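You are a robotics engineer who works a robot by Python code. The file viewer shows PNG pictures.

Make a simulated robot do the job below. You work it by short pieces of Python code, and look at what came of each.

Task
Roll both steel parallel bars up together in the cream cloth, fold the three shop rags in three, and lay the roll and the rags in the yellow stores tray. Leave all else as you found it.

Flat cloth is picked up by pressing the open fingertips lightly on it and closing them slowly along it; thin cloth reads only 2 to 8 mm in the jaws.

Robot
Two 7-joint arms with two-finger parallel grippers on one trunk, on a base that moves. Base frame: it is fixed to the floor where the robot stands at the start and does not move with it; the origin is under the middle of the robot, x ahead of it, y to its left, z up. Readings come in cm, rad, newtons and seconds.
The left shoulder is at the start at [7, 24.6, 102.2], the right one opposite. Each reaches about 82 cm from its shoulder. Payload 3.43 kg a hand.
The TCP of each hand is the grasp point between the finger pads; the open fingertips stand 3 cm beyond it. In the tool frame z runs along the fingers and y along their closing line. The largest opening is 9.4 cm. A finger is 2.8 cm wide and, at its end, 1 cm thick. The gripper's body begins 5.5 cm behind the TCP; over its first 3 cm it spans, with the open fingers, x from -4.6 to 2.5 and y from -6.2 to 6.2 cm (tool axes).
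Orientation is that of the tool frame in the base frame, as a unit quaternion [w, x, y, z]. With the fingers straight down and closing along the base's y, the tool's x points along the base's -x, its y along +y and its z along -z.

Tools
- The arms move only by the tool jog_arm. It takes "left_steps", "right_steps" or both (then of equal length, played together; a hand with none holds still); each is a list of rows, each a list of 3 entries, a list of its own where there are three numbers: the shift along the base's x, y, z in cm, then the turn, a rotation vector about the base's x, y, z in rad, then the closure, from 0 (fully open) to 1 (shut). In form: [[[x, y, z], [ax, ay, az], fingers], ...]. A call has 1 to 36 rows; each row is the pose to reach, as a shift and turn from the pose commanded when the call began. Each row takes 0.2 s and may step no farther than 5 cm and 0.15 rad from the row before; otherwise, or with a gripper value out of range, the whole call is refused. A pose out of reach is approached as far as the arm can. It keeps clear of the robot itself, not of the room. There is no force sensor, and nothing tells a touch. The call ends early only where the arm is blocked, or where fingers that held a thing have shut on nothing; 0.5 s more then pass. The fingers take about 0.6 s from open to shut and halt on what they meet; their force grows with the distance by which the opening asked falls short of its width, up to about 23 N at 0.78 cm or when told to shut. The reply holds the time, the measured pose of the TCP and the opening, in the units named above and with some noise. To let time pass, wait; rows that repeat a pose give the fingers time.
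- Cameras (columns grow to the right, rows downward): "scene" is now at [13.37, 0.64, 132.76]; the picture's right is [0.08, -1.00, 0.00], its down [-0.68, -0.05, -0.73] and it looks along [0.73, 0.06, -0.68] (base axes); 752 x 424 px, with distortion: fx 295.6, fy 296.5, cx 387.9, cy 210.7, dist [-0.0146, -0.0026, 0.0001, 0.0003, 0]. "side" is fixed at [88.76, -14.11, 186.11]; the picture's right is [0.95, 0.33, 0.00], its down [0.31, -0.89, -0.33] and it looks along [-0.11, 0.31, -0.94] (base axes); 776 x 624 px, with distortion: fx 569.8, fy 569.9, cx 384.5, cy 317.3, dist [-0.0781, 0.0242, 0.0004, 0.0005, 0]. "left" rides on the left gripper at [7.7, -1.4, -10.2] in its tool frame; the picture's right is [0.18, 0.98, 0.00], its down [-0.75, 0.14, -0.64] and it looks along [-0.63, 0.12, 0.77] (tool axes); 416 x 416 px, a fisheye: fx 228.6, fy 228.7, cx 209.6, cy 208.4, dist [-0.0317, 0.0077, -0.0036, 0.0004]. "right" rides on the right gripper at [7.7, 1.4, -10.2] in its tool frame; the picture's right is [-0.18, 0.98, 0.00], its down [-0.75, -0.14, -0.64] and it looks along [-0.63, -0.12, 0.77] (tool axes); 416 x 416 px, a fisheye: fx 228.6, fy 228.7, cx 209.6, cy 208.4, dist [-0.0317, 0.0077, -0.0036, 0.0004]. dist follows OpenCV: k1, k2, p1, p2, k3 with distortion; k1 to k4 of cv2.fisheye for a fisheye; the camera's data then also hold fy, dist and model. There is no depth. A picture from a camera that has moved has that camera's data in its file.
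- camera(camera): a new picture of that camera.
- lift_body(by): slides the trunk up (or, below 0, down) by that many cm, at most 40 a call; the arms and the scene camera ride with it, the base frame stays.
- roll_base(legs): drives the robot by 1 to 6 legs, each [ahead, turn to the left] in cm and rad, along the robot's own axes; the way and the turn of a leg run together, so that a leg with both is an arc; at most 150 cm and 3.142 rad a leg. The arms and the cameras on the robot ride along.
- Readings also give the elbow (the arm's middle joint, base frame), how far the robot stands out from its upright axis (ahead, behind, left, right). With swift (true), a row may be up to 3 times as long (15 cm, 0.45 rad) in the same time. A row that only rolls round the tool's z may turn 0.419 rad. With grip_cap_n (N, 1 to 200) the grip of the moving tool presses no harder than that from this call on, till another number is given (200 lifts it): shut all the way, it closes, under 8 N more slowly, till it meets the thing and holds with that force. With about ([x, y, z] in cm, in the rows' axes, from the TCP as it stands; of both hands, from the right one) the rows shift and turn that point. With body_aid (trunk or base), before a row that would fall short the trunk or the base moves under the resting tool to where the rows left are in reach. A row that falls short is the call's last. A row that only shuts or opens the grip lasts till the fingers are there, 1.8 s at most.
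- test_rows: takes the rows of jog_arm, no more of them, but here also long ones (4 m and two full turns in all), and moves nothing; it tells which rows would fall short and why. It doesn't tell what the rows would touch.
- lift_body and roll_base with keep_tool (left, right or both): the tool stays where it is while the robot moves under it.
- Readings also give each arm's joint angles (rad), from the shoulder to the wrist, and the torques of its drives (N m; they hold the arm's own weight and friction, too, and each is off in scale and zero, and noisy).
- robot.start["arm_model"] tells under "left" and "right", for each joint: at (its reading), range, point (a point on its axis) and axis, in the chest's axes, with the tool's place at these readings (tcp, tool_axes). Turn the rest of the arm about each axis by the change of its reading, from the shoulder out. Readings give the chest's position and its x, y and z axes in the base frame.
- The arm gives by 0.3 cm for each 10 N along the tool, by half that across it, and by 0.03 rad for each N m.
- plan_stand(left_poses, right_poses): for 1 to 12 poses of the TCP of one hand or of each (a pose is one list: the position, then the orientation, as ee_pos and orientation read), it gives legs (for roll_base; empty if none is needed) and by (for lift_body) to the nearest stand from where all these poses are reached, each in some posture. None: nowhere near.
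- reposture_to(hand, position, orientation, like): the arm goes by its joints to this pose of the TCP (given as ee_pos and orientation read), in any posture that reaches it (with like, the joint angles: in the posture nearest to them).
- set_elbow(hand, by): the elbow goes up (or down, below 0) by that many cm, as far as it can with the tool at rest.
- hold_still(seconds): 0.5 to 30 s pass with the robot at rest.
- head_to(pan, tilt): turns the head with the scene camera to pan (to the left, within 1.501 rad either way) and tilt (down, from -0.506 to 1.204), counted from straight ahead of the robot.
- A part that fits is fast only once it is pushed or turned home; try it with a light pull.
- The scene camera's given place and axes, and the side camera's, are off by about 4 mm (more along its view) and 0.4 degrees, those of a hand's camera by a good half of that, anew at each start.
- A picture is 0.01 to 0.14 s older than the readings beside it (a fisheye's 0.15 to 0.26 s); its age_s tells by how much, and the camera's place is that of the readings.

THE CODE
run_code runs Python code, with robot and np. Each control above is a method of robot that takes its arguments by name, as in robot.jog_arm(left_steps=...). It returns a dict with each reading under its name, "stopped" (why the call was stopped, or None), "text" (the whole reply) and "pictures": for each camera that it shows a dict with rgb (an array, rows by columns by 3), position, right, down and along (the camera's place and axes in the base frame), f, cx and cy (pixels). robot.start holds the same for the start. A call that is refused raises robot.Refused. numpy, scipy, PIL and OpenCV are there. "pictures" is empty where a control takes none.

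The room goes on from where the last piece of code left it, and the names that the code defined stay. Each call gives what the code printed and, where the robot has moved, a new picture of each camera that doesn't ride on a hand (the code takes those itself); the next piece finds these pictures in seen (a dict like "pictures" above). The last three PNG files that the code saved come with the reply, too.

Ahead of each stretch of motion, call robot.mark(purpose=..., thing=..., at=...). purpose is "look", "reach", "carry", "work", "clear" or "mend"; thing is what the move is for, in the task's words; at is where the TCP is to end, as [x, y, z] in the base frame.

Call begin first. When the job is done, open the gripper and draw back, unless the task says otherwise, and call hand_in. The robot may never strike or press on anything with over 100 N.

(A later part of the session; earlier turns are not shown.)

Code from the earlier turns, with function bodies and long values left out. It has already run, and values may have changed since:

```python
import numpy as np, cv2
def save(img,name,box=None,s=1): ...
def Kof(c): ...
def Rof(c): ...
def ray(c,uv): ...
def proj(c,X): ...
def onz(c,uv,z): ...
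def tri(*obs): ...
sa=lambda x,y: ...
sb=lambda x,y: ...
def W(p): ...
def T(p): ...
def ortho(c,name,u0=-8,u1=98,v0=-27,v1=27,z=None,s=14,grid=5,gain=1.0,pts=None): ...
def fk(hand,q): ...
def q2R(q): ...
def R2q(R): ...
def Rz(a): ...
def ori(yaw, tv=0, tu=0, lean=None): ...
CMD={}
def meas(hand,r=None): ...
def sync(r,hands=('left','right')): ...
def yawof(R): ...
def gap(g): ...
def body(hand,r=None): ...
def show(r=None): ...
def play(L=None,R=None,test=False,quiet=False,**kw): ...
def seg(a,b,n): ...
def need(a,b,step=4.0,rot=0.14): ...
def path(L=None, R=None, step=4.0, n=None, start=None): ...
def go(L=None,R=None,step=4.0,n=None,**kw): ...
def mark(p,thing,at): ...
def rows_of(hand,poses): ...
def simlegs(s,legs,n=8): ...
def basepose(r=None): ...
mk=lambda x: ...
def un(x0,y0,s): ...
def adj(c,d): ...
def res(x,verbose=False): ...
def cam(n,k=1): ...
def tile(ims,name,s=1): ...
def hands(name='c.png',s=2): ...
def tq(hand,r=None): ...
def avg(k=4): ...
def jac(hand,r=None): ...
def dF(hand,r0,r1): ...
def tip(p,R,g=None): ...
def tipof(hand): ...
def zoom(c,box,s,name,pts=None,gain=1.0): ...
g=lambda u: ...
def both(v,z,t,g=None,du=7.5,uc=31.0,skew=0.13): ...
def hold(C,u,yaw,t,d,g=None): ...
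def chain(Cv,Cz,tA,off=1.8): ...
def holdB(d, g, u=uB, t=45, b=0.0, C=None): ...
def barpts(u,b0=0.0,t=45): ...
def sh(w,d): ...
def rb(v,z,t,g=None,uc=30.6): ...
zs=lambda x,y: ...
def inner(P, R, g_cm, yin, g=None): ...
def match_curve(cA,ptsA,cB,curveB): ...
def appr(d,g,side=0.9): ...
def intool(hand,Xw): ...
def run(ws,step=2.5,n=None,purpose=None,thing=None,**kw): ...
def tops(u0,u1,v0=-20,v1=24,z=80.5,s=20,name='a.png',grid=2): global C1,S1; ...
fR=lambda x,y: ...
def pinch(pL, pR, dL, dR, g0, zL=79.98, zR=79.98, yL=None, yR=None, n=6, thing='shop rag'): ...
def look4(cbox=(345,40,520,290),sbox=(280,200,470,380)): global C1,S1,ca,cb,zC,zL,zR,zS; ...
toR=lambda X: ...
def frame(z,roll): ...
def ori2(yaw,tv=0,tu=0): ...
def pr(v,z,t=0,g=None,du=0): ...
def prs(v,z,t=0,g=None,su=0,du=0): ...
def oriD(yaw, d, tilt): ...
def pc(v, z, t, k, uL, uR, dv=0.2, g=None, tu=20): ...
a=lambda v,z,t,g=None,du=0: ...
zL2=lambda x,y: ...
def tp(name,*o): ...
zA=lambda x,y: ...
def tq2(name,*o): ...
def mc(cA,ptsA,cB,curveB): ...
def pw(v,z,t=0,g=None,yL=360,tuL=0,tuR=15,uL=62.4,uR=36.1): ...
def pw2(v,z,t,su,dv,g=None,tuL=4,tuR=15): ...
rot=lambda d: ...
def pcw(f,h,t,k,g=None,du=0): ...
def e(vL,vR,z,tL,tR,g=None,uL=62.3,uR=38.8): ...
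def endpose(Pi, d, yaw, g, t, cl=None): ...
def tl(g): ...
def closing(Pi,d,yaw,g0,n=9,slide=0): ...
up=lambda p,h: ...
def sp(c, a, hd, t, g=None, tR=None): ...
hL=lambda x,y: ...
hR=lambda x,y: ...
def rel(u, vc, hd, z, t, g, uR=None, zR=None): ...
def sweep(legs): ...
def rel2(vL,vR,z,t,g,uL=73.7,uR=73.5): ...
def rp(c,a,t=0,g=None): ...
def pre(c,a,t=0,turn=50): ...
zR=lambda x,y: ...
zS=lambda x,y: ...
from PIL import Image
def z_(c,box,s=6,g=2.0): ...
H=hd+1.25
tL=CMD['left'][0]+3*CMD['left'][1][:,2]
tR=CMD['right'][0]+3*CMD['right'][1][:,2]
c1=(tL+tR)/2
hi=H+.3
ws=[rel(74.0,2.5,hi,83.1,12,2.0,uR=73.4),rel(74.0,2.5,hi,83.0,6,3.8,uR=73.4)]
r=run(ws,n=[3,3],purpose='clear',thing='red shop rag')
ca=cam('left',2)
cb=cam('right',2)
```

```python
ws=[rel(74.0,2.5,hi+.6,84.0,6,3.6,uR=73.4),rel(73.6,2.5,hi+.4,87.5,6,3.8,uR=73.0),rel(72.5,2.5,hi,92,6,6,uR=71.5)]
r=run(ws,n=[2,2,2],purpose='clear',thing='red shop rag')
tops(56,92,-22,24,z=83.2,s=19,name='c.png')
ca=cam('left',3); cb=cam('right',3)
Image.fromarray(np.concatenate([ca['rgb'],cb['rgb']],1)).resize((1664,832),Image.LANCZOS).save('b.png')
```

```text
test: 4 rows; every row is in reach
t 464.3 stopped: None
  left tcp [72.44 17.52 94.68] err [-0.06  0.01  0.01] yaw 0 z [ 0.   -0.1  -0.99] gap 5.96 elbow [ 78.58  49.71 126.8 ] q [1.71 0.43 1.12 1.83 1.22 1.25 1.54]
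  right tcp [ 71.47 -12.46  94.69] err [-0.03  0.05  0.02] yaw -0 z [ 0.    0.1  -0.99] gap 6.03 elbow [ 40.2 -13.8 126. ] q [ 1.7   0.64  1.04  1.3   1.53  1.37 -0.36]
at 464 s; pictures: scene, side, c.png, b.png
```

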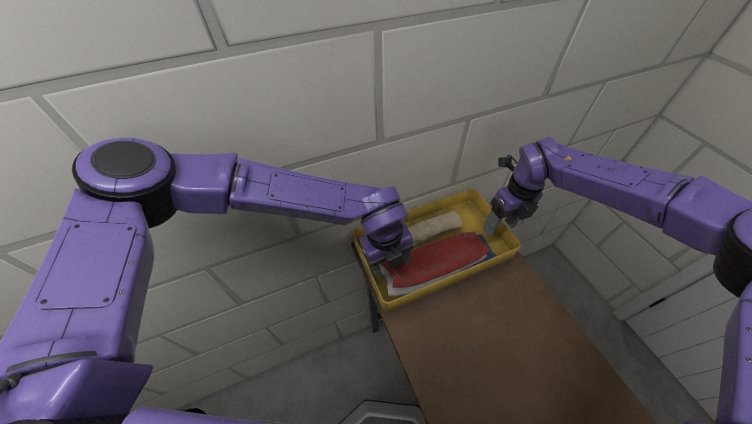

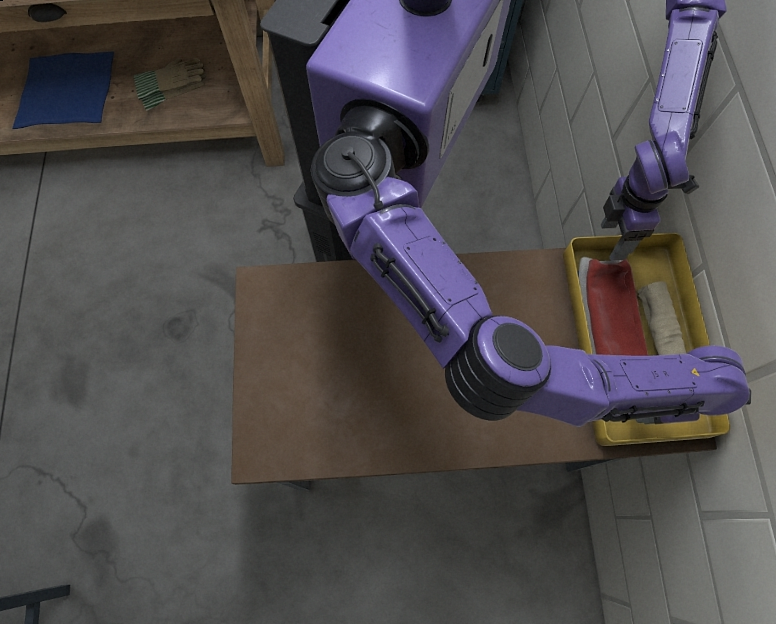

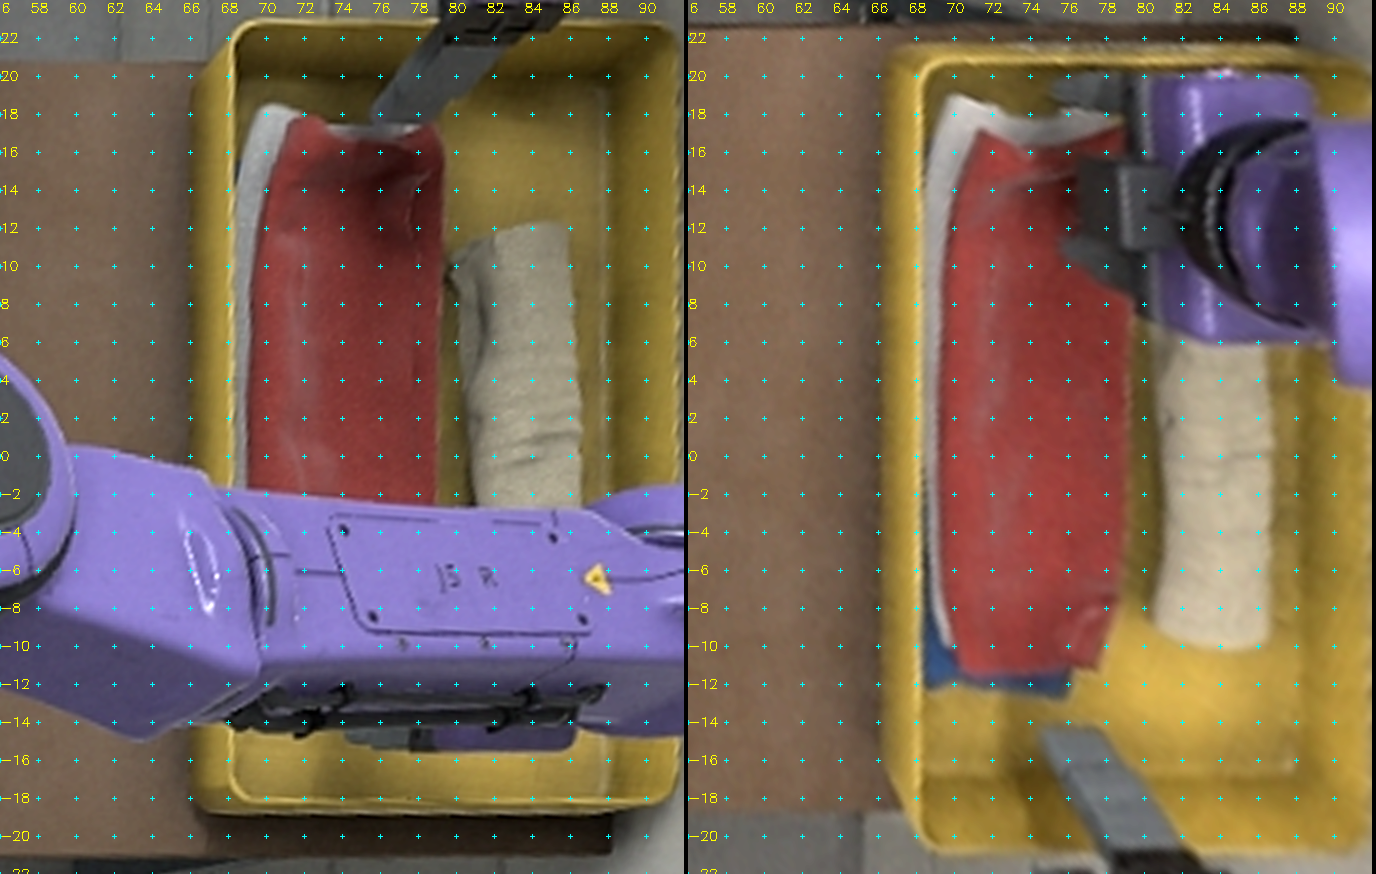

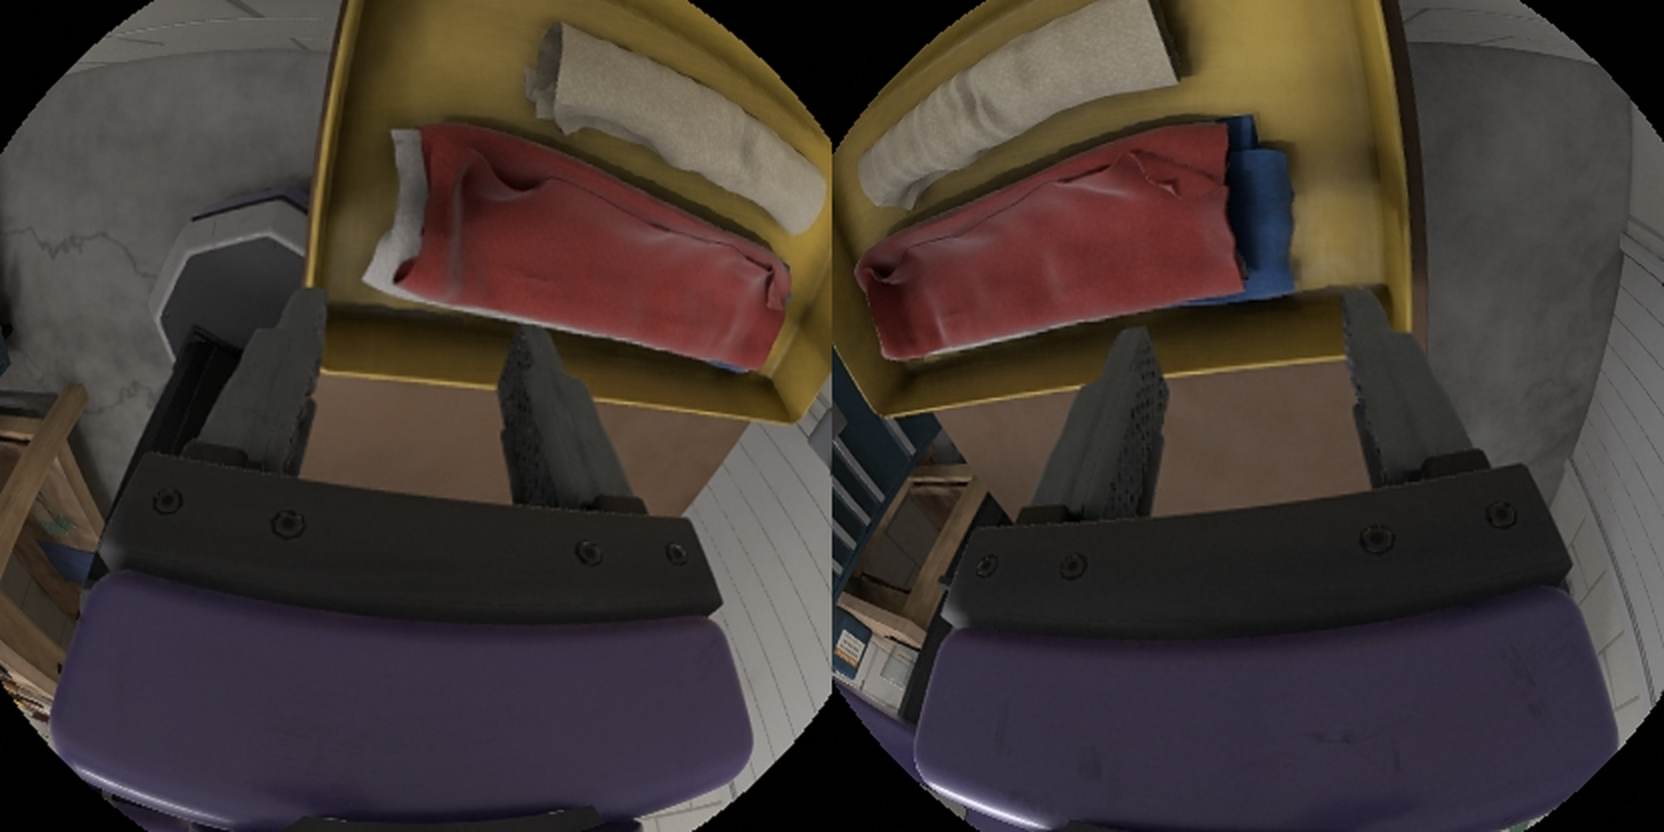

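```python
ca=cam('left',5); cb=cam('right',5); S1=cam('side',5); C1=cam('scene',5)
tile([z_(ca,(170,50,300,170),7),z_(cb,(0,110,70,200),9)],'a.png')
tile([z_(S1,(570,240,660,330),9,1.6),z_(C1,(370,240,450,310),11,1.8)],'b.png')
tile([z_(cb,(110,45,240,165),7),z_(ca,(345,105,416,195),9)],'c.png')
```

```text
at 464 s; pictures: a.png, b.png, c.png
```

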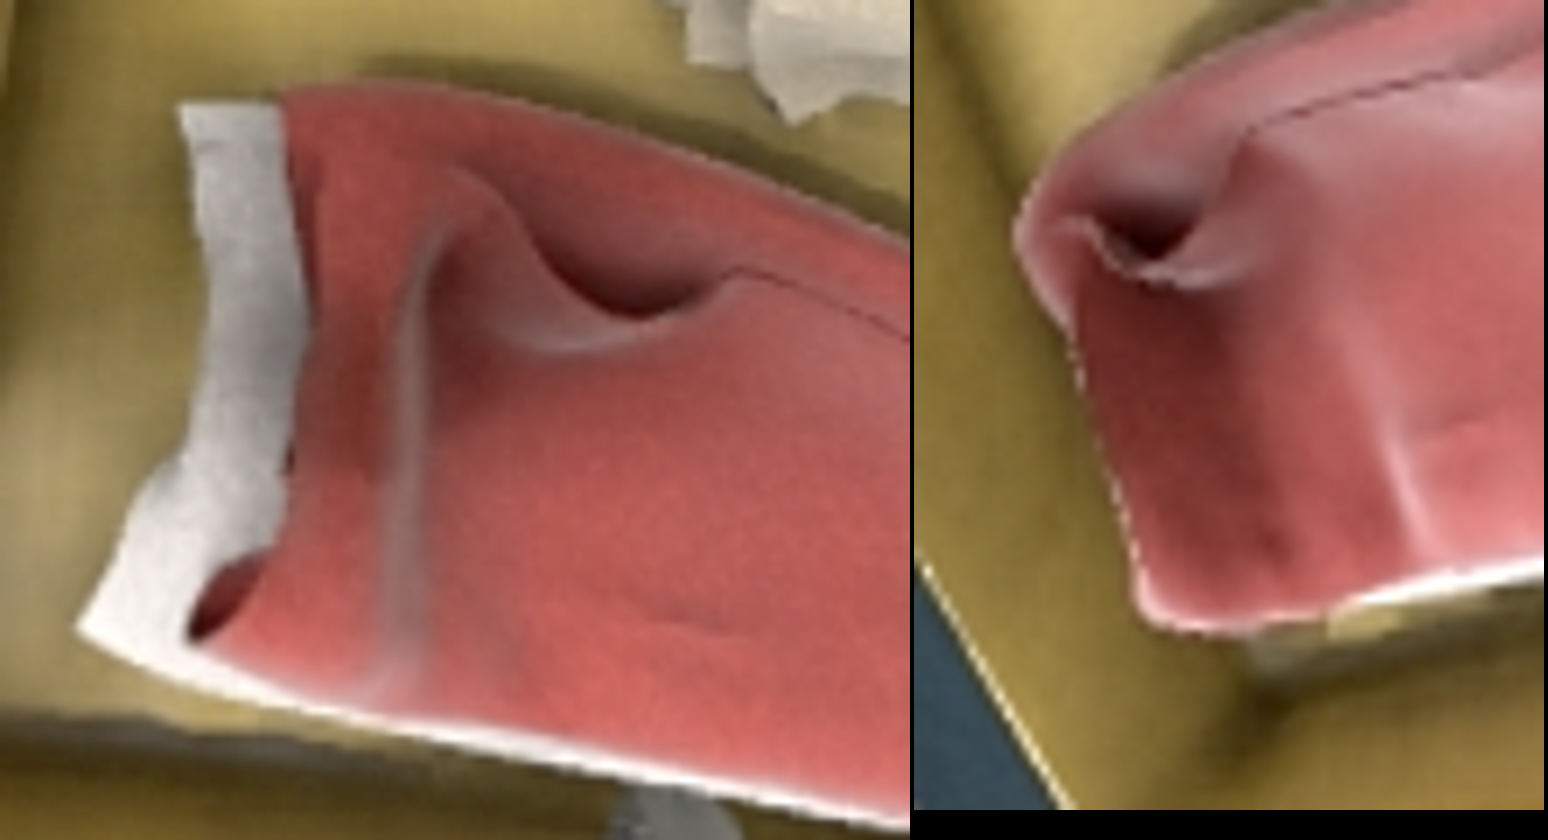

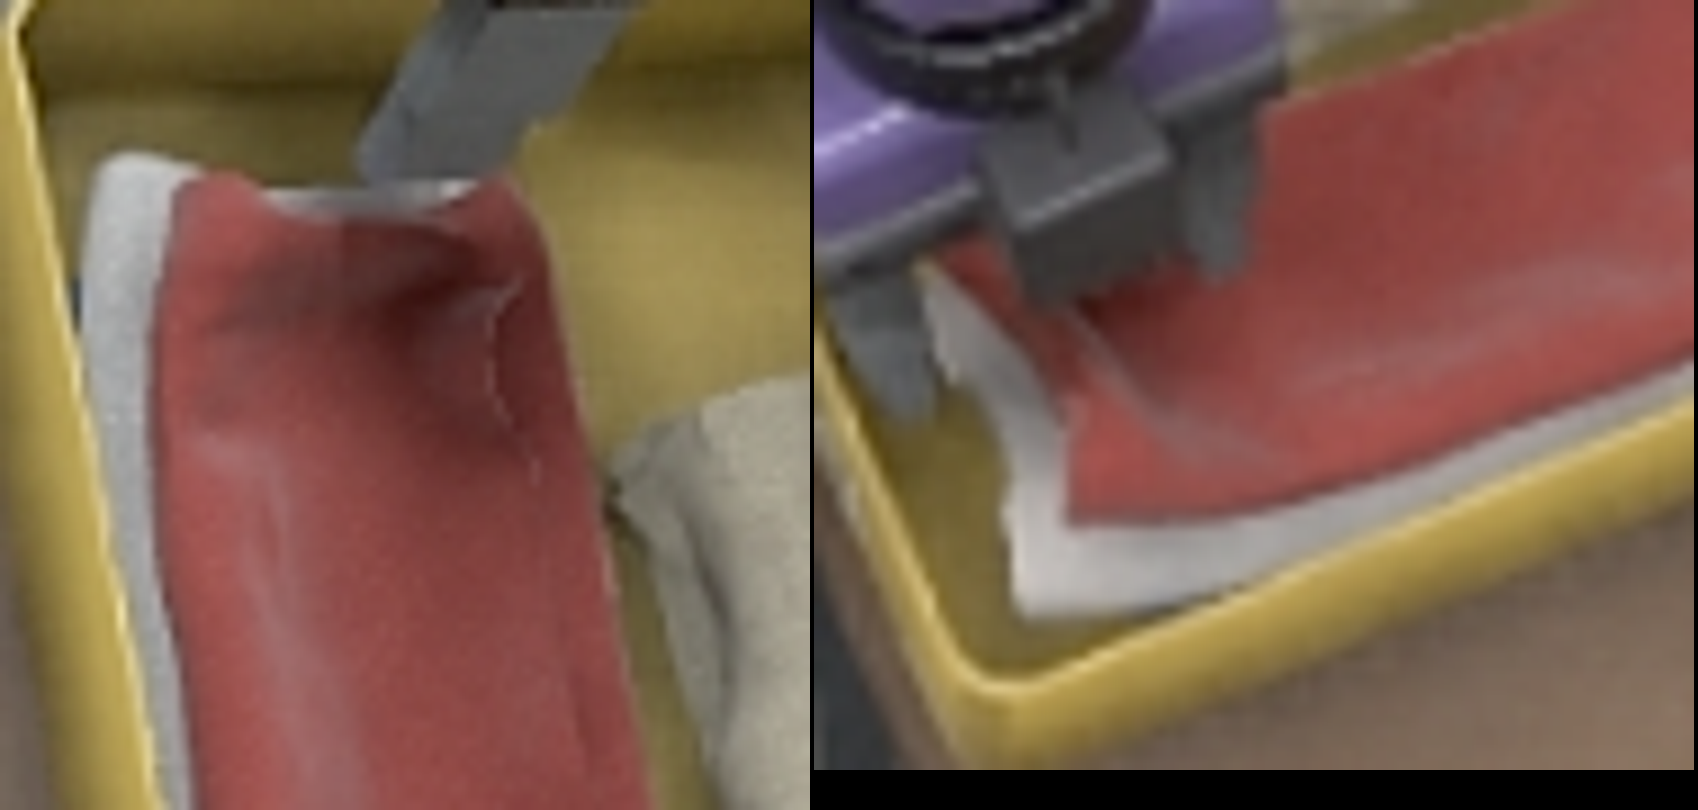

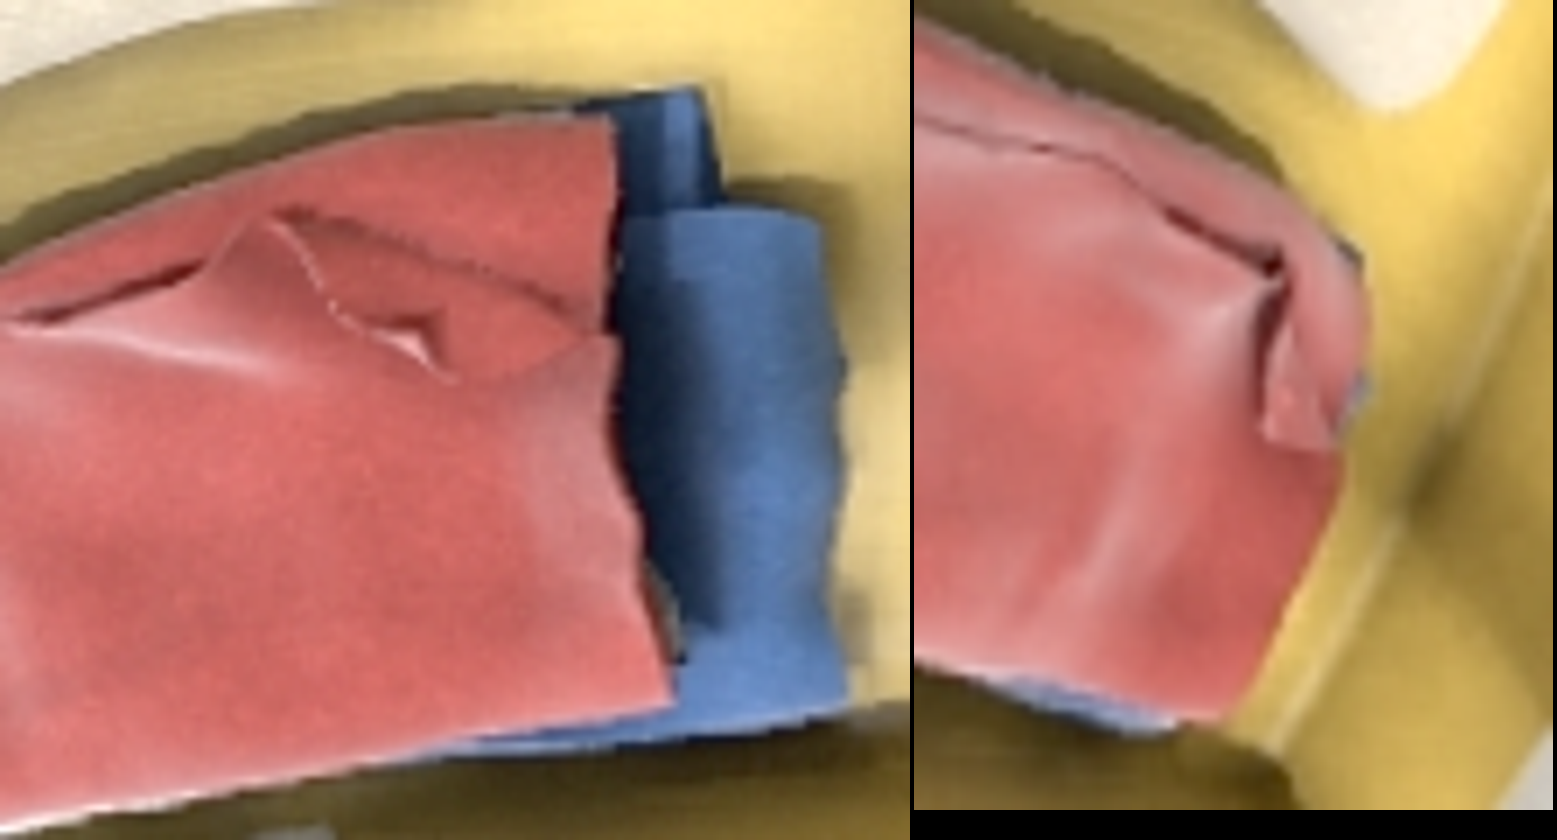

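```python
A=un(170,50,7); B=lambda x,y:un(0,110,9)(x-914,y)
print('ridge'); match_curve(ca,[A(430,240),A(408,330),A(403,450),A(400,570),A(395,670)],cb,[B(1075,260),B(1072,340),B(1100,440),B(1135,560),B(1150,615)])
print('hem'); match_curve(ca,[A(490,190),A(545,260),A(620,315),A(690,305),A(740,272),A(850,310)],cb,[B(1060,215),B(1095,230),B(1130,262),B(1175,255),B(1215,195),B(1255,130),B(1350,95),B(1480,70)])
A2=lambda x,y:un(345,105,9)(x-914,y); B2=un(110,45,7)
tp('dogear',(ca,A2(1268,438)),(cb,B2(445,380)))
tp('cornerR',(ca,A2(1225,718)),(cb,B2(672,703)))
```

```text
ridge
[77.43 15.3  84.2 ] [0.0, 0.0]
[76.27 15.46 84.85] [0.0, 0.0]
[74.76 15.27 85.32] [0.0, 0.0]
[73.28 15.07 85.83] [0.0, 0.0]
[72.06 14.94 86.28] [0.0, 0.0]
hem
[78.29 14.76 84.45] [0.0, 0.0]
[77.53 13.83 84.45] [0.0, 0.0]
[77.09 12.82 84.93] [0.0, 0.0]
[77.55 12.19 85.58] [0.0, 0.0]
[78.23 11.95 86.25] [0.0, 0.0]
[78.25 10.78 87.05] [0.0, 0.0]
dogear [75.15 -8.62 83.88] [0.06, 0.06]
cornerR [ 70.21 -10.78  84.46] [0.17, 0.17]
at 464 s; pictures: none, as the robot has not moved
```

```python
Sx=un(570,240,9); Cx=lambda x,y:un(370,240,11)(x-814,y)
print('ridge L-scene'); match_curve(C1,[Cx(1075,318),Cx(1120,375),Cx(1160,425)],ca,[A(440,225),A(415,270),A(405,350),A(403,450),A(400,570),A(395,670)])
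print('ridge R-scene'); match_curve(C1,[Cx(1075,318),Cx(1120,375),Cx(1160,425)],cb,[B(1075,260),B(1072,340),B(1100,440),B(1135,560),B(1150,615)])
print('hem L-side'); match_curve(S1,[Sx(515,290),Sx(492,325),Sx(492,380),Sx(510,420),Sx(538,465)],ca,[A(450,168),A(490,190),A(545,260),A(620,315),A(690,305),A(740,272),A(850,310)])
tp('red near corner',(ca,A(190,642)),(C1,Cx(1068,525)))
tp('white near corner',(ca,A(77,630)),(C1,Cx(1022,612)))
tp('red far corner',(ca,A(280,93)),(S1,Sx(505,178)))
```

```text
ridge L-scene
[75.17 15.29 84.97] [0.0, 0.0]
[73.44 14.94 84.98] [0.0, 0.0]
[71.82 14.7  85.29] [0.0, 0.0]
ridge R-scene
[75.07 15.34 85.2 ] [0.0, 0.0]
[73.06 15.14 85.84] [0.0, 0.0]
[71.67 14.98 86.19] [0.22, 0.22]
hem L-side
[77.56 13.93 85.04] [0.0, 0.0]
[77.43 13.6  83.9 ] [0.0, 0.0]
[77.08 12.23 84.09] [0.0, 0.0]
[77.42 11.38 83.8 ] [0.0, 0.0]
[77.94 10.38 83.57] [0.0, 0.0]
red near corner [71.03 17.31 83.88] [0.0, 0.0]
white near corner [70.25 18.81 82.09] [0.03, 0.03]
red far corner [78.93 17.46 83.05] [0.04, 0.04]
at 464 s; pictures: none, as the robot has not moved
```

```python
dv=np.array([0,1.])
def pr(vL,zL,vR,zR,g=1.3,t=6,uL=74.7,uR=73.6): return endpose([uL,vL,zL],dv,0,g,t),endpose([uR,vR,zR],-dv,0,g,t)
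ws=[pr(9.6,86.5,-5,85.5),pr(9.4,83.6,-4.6,82.05),pr(10.6,82.95,-4.6,82.05),pr(16.2,82.9,-4.6,82.05),pr(16.5,84.6,-4.6,82.6),pr(15.5,89,-5.5,88,g=3)]
L=[w[0] for w in ws];R=[w[1] for w in ws]
t=go(L,R,step=4.5,test=True)
if 'every row' in t['text']:
    mark('work','red shop rag',ws[3][0][0])
    r=go(L,R,n=[4,3,2,7,2,3])
tops(56,92,-22,24,z=83.2,s=19,name='c.png')
ca=cam('left',3); cb=cam('right',3)
Image.fromarray(np.concatenate([ca['rgb'],cb['rgb']],1)).resize((1664,832),Image.LANCZOS).save('b.png')
```

```text
test: 10 rows; every row is in reach
t 469.3 stopped: None
  left tcp [74.7  17.3  91.87] err [ 0.   -0.01  0.04] yaw 0 z [-0.   -0.1  -0.99] gap 3.03 elbow [ 78.65  49.36 125.1 ] q [1.65 0.42 1.1  1.73 1.22 1.21 1.48]
  right tcp [73.64 -7.29 90.86] err [0.04 0.02 0.03] yaw -0 z [-0.    0.1  -0.99] gap 3.03 elbow [ 43.3  -11.84 124.  ] q [ 1.61  0.52  1.06  1.27  1.52  1.3  -0.23]
at 469 s; pictures: scene, side, c.png, b.png
```

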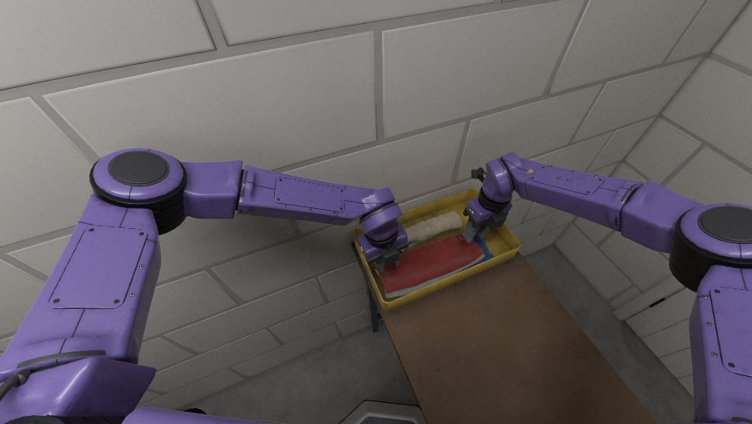

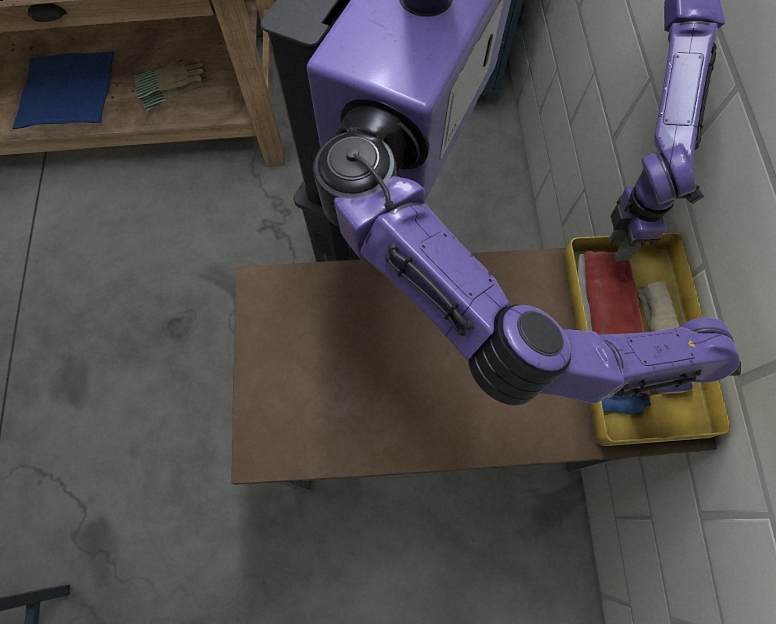

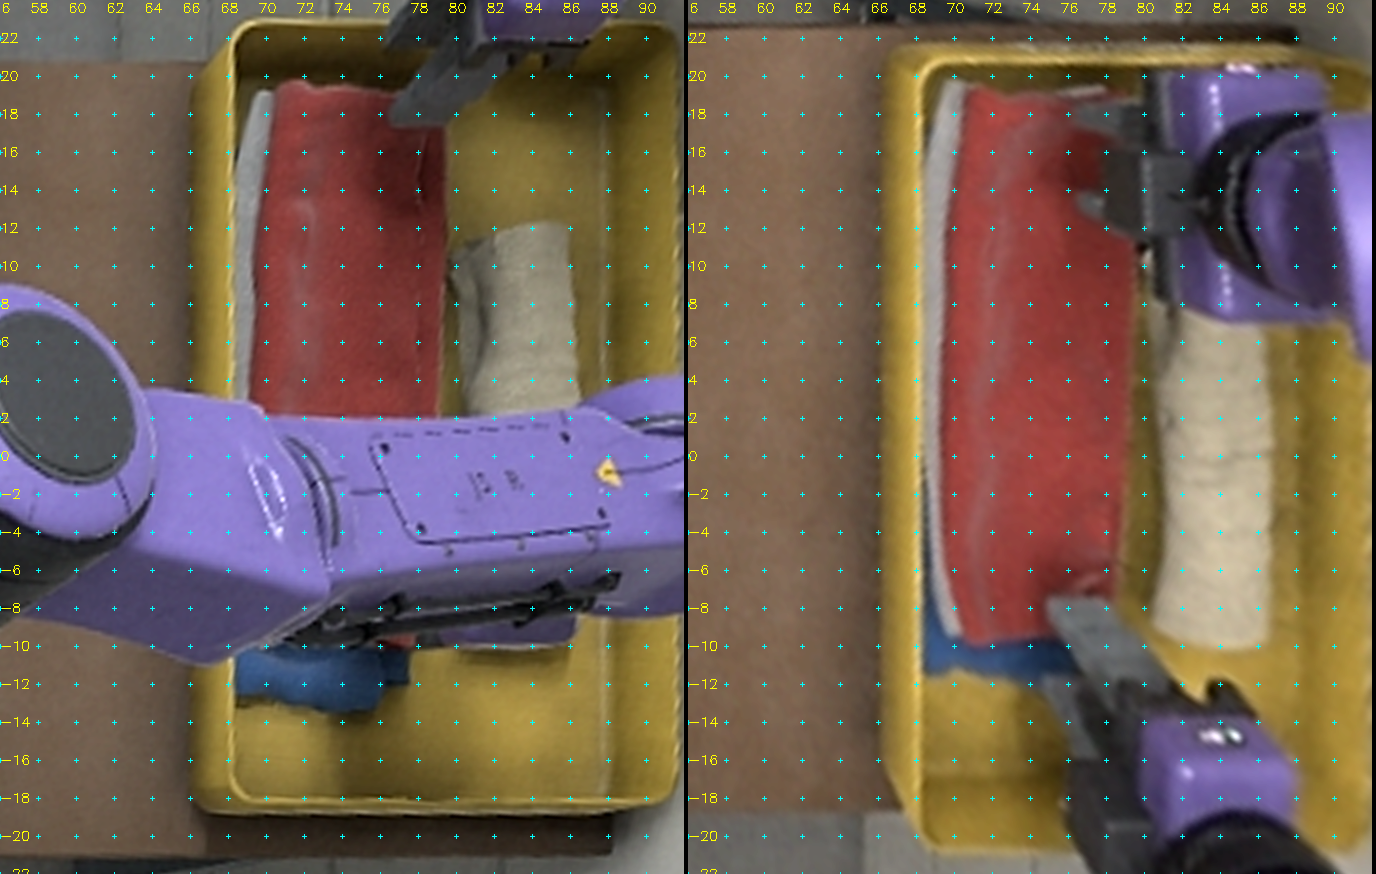

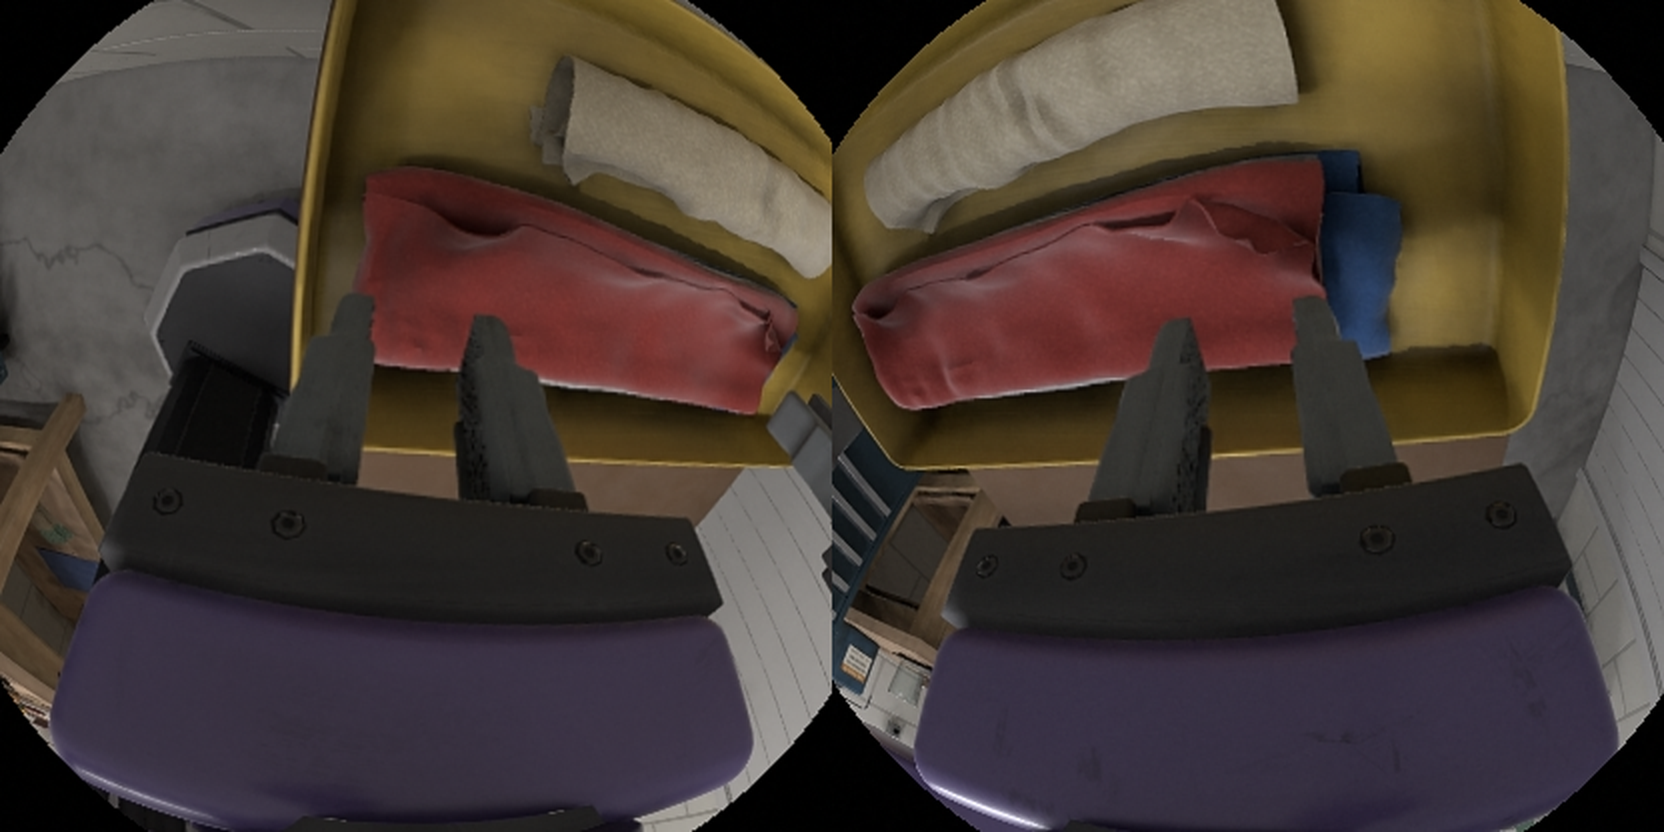

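```python
Lw=[tip([71,17.5,93.5],ori(-4,0) if False else oriD(-5,dv,4),gap(6)),tip([59,20,99],oriD(-22,dv,0),0.0)]
Rw=[tip([68,-7.5,93],oriD(-5,-dv,4),gap(6)),tip([49,-6,98],oriD(-25,-dv,0),0.0)]
t=go(Lw,Rw,step=4.5,test=True)
if 'every row' in t['text']:
    mark('clear','yellow stores tray',Rw[-1][0])
    r=go(Lw,Rw,n=[3,6])
tops(56,92,-22,24,z=83.2,s=19,name='c.png')
ca=cam('left',3); cb=cam('right',3)
Image.fromarray(np.concatenate([ca['rgb'],cb['rgb']],1)).resize((1664,832),Image.LANCZOS).save('b.png')
```

```text
test: 7 rows; every row is in reach
t 471.7 stopped: None
  left tcp [ 59.02  20.01 101.98] err [ 0.02  0.01 -0.02] yaw -22 z [ 0.  0. -1.] gap 9.36 elbow [ 76.8   46.23 132.2 ] q [1.89 0.29 1.24 2.12 1.3  1.45 1.46]
  right tcp [ 49.03  -5.92 101.01] err [0.03 0.08 0.01] yaw -25 z [ 0.  0. -1.] gap 9.36 elbow [ 17.55 -16.13 126.1 ] q [2.22 1.44 0.76 2.38 1.   1.67 0.34]
at 472 s; pictures: scene, side, c.png, b.png
```

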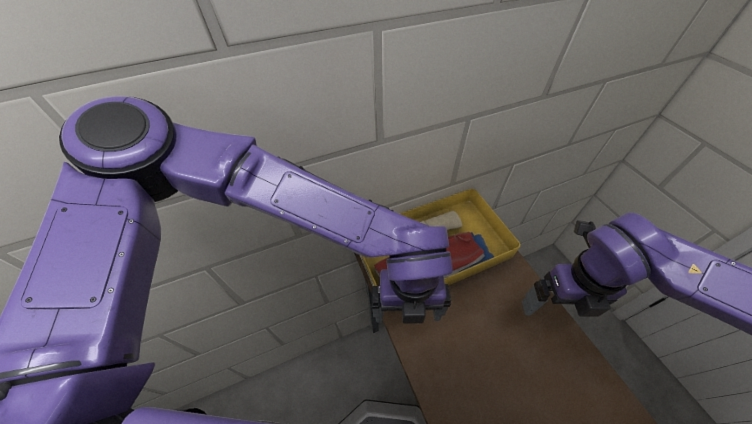

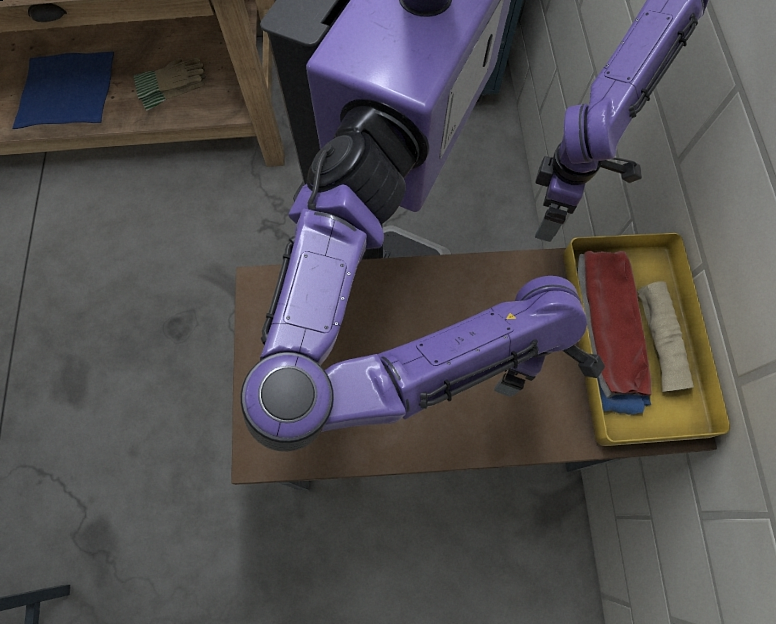

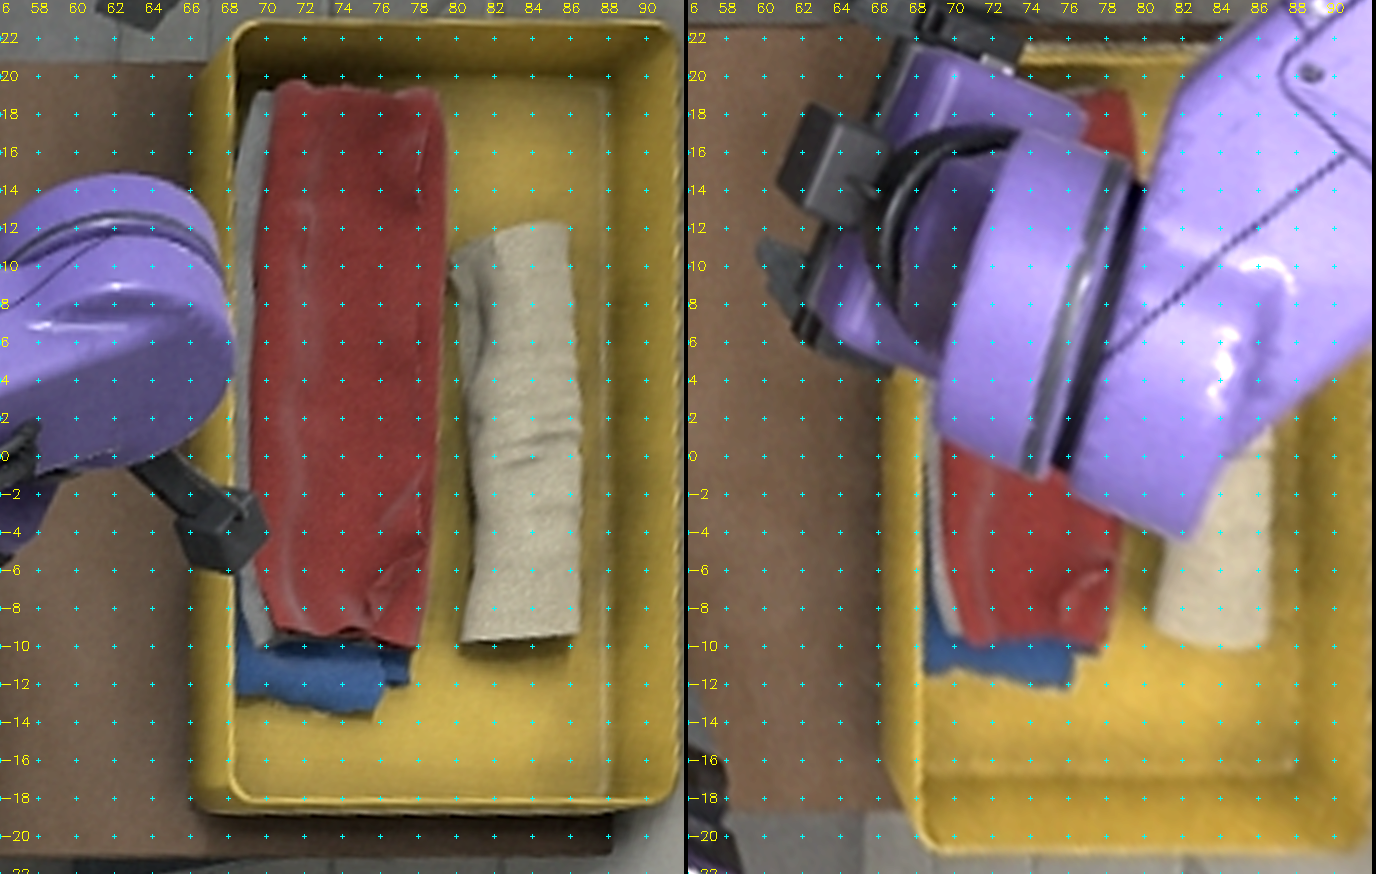

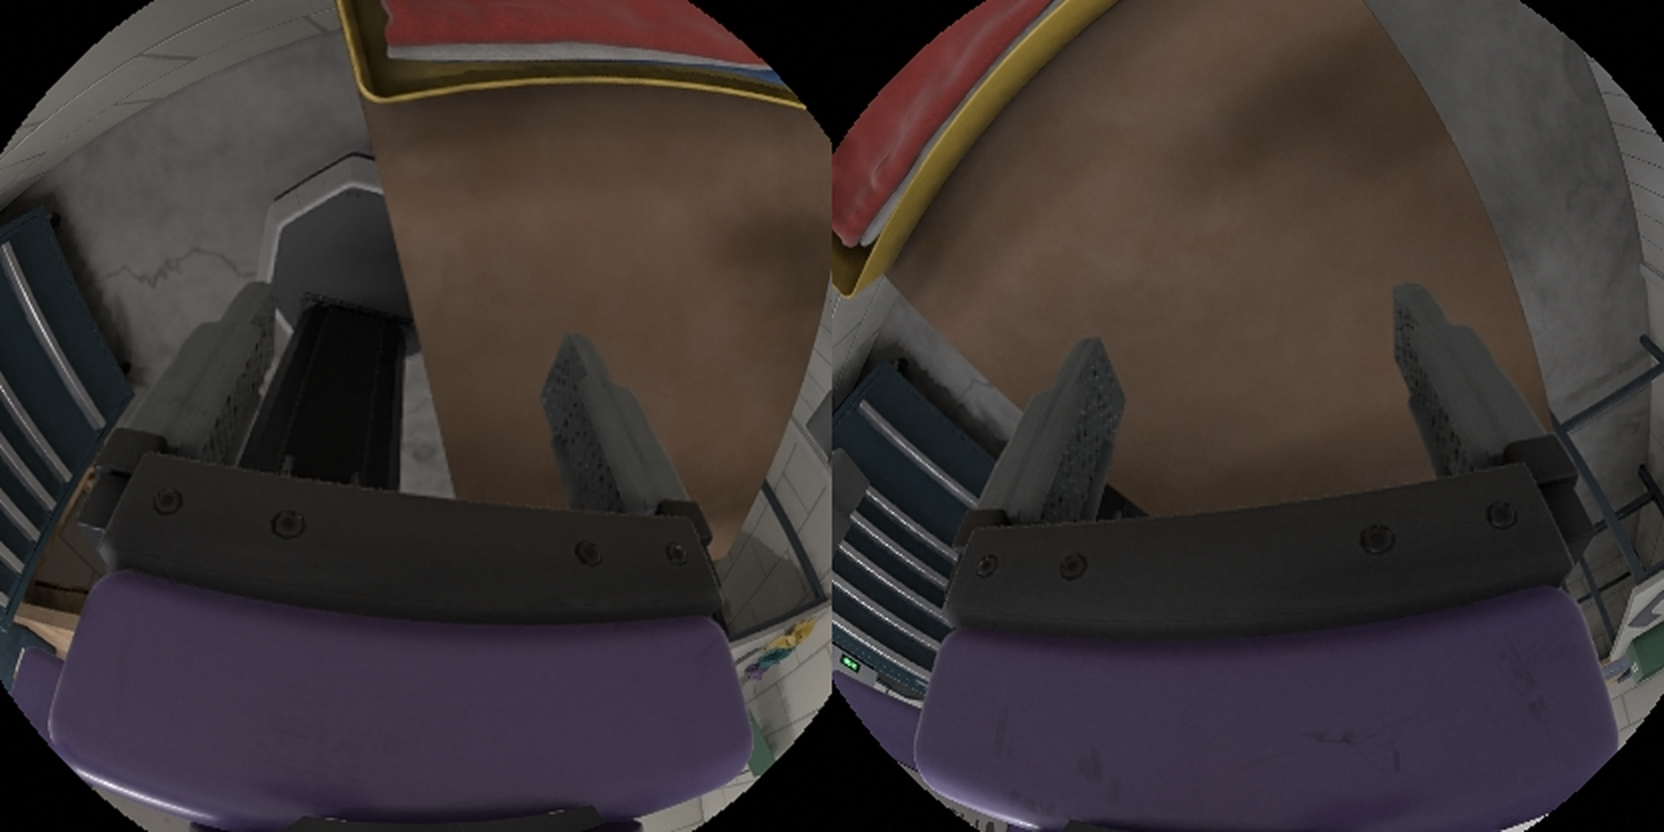

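```python
S0=robot.start['pictures']['side']['rgb']; Sn=cam('side',4)['rgb']
tile([S0,Sn],'a.png')
box=(550,220,750,460)
tile([np.array(Image.fromarray(x).crop(box).resize((800,960),Image.BICUBIC)) for x in (S0,Sn)],'b.png')
```

```text
at 472 s; pictures: a.png, b.png
```

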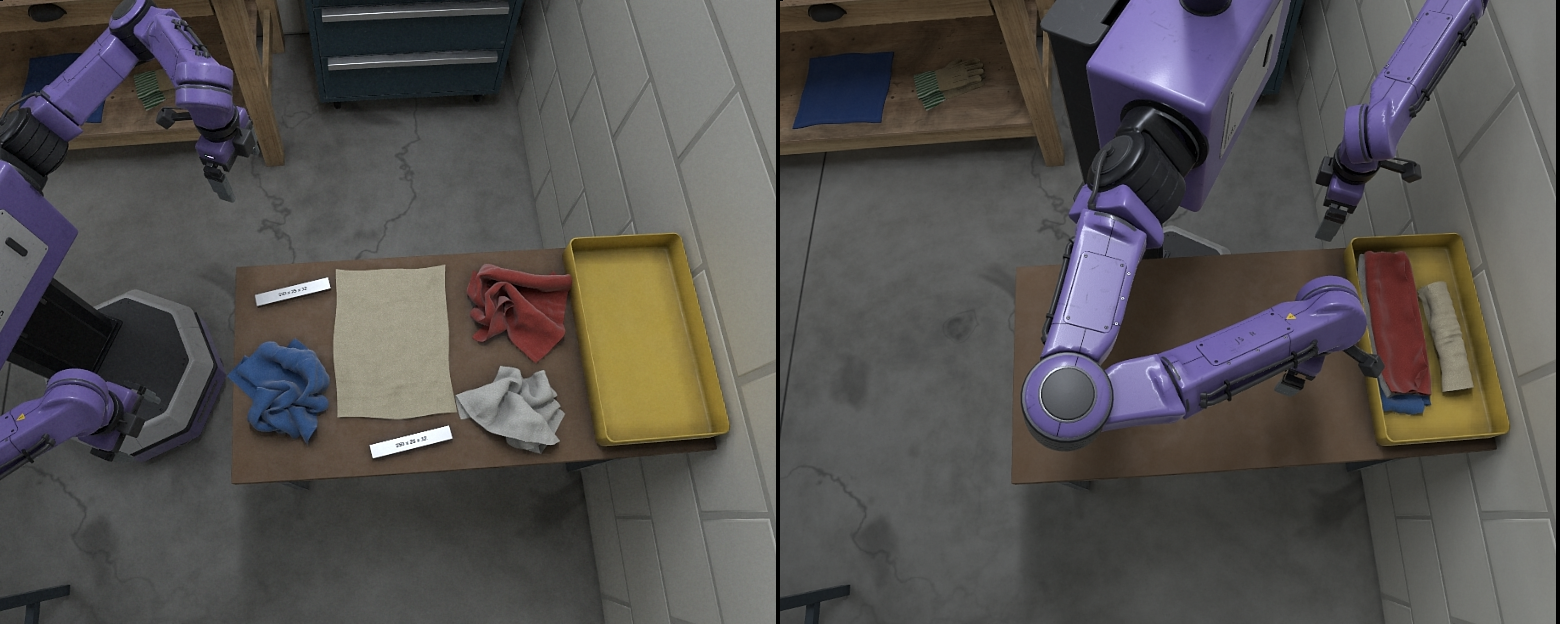

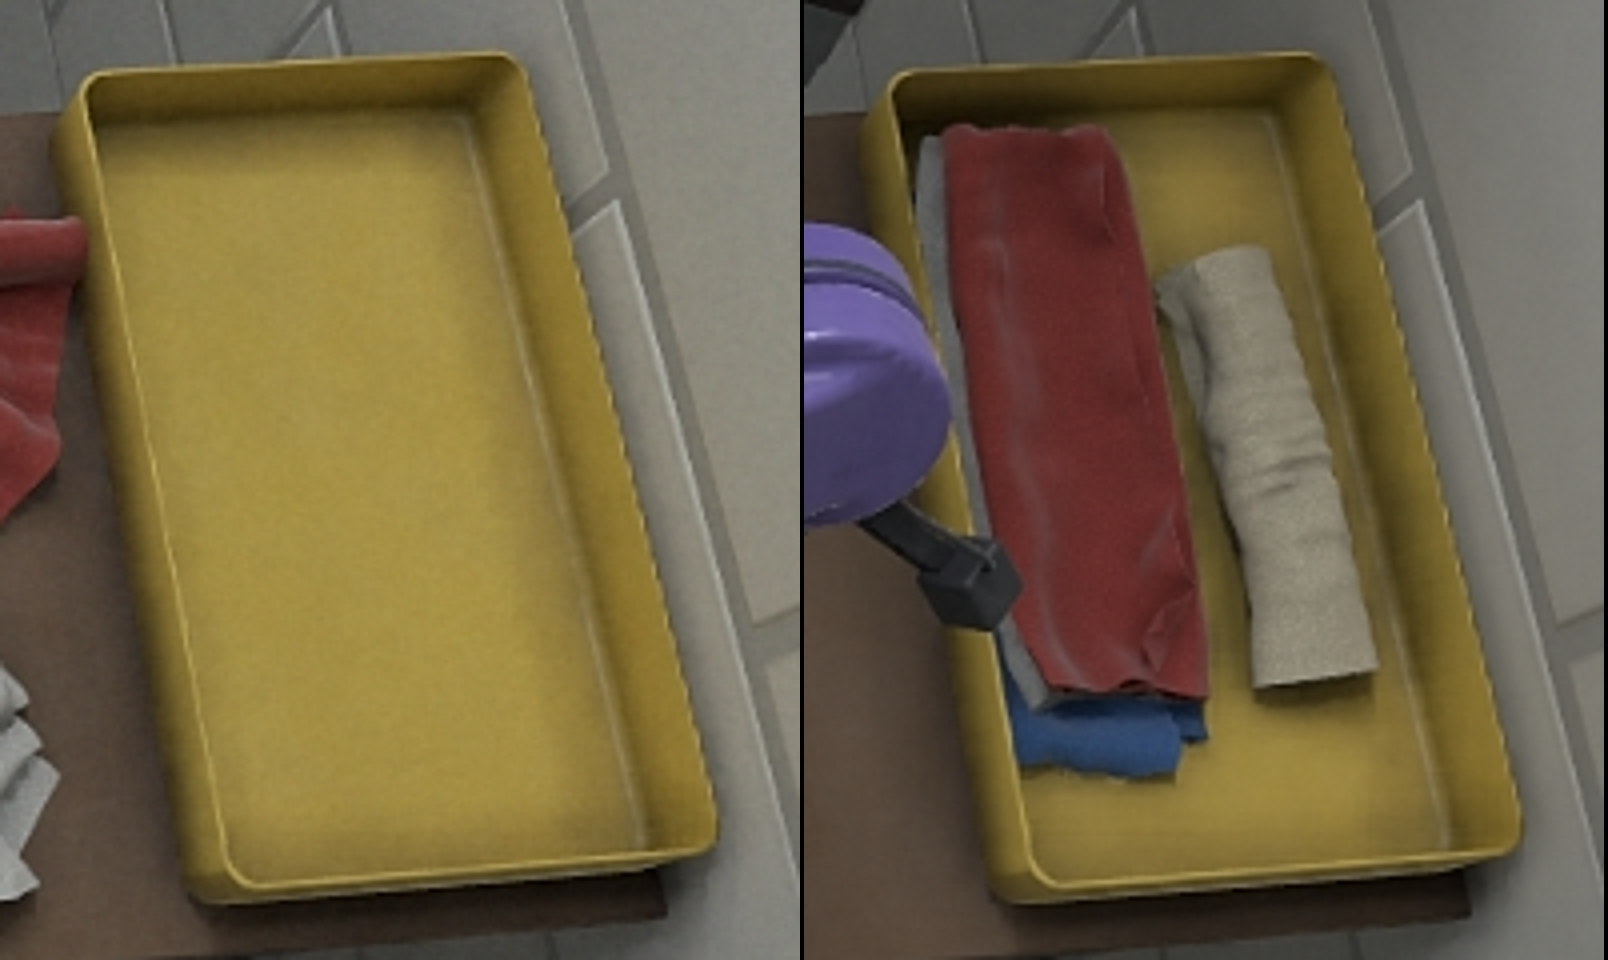

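Request:
hand_in()

```text
Handed in.
```

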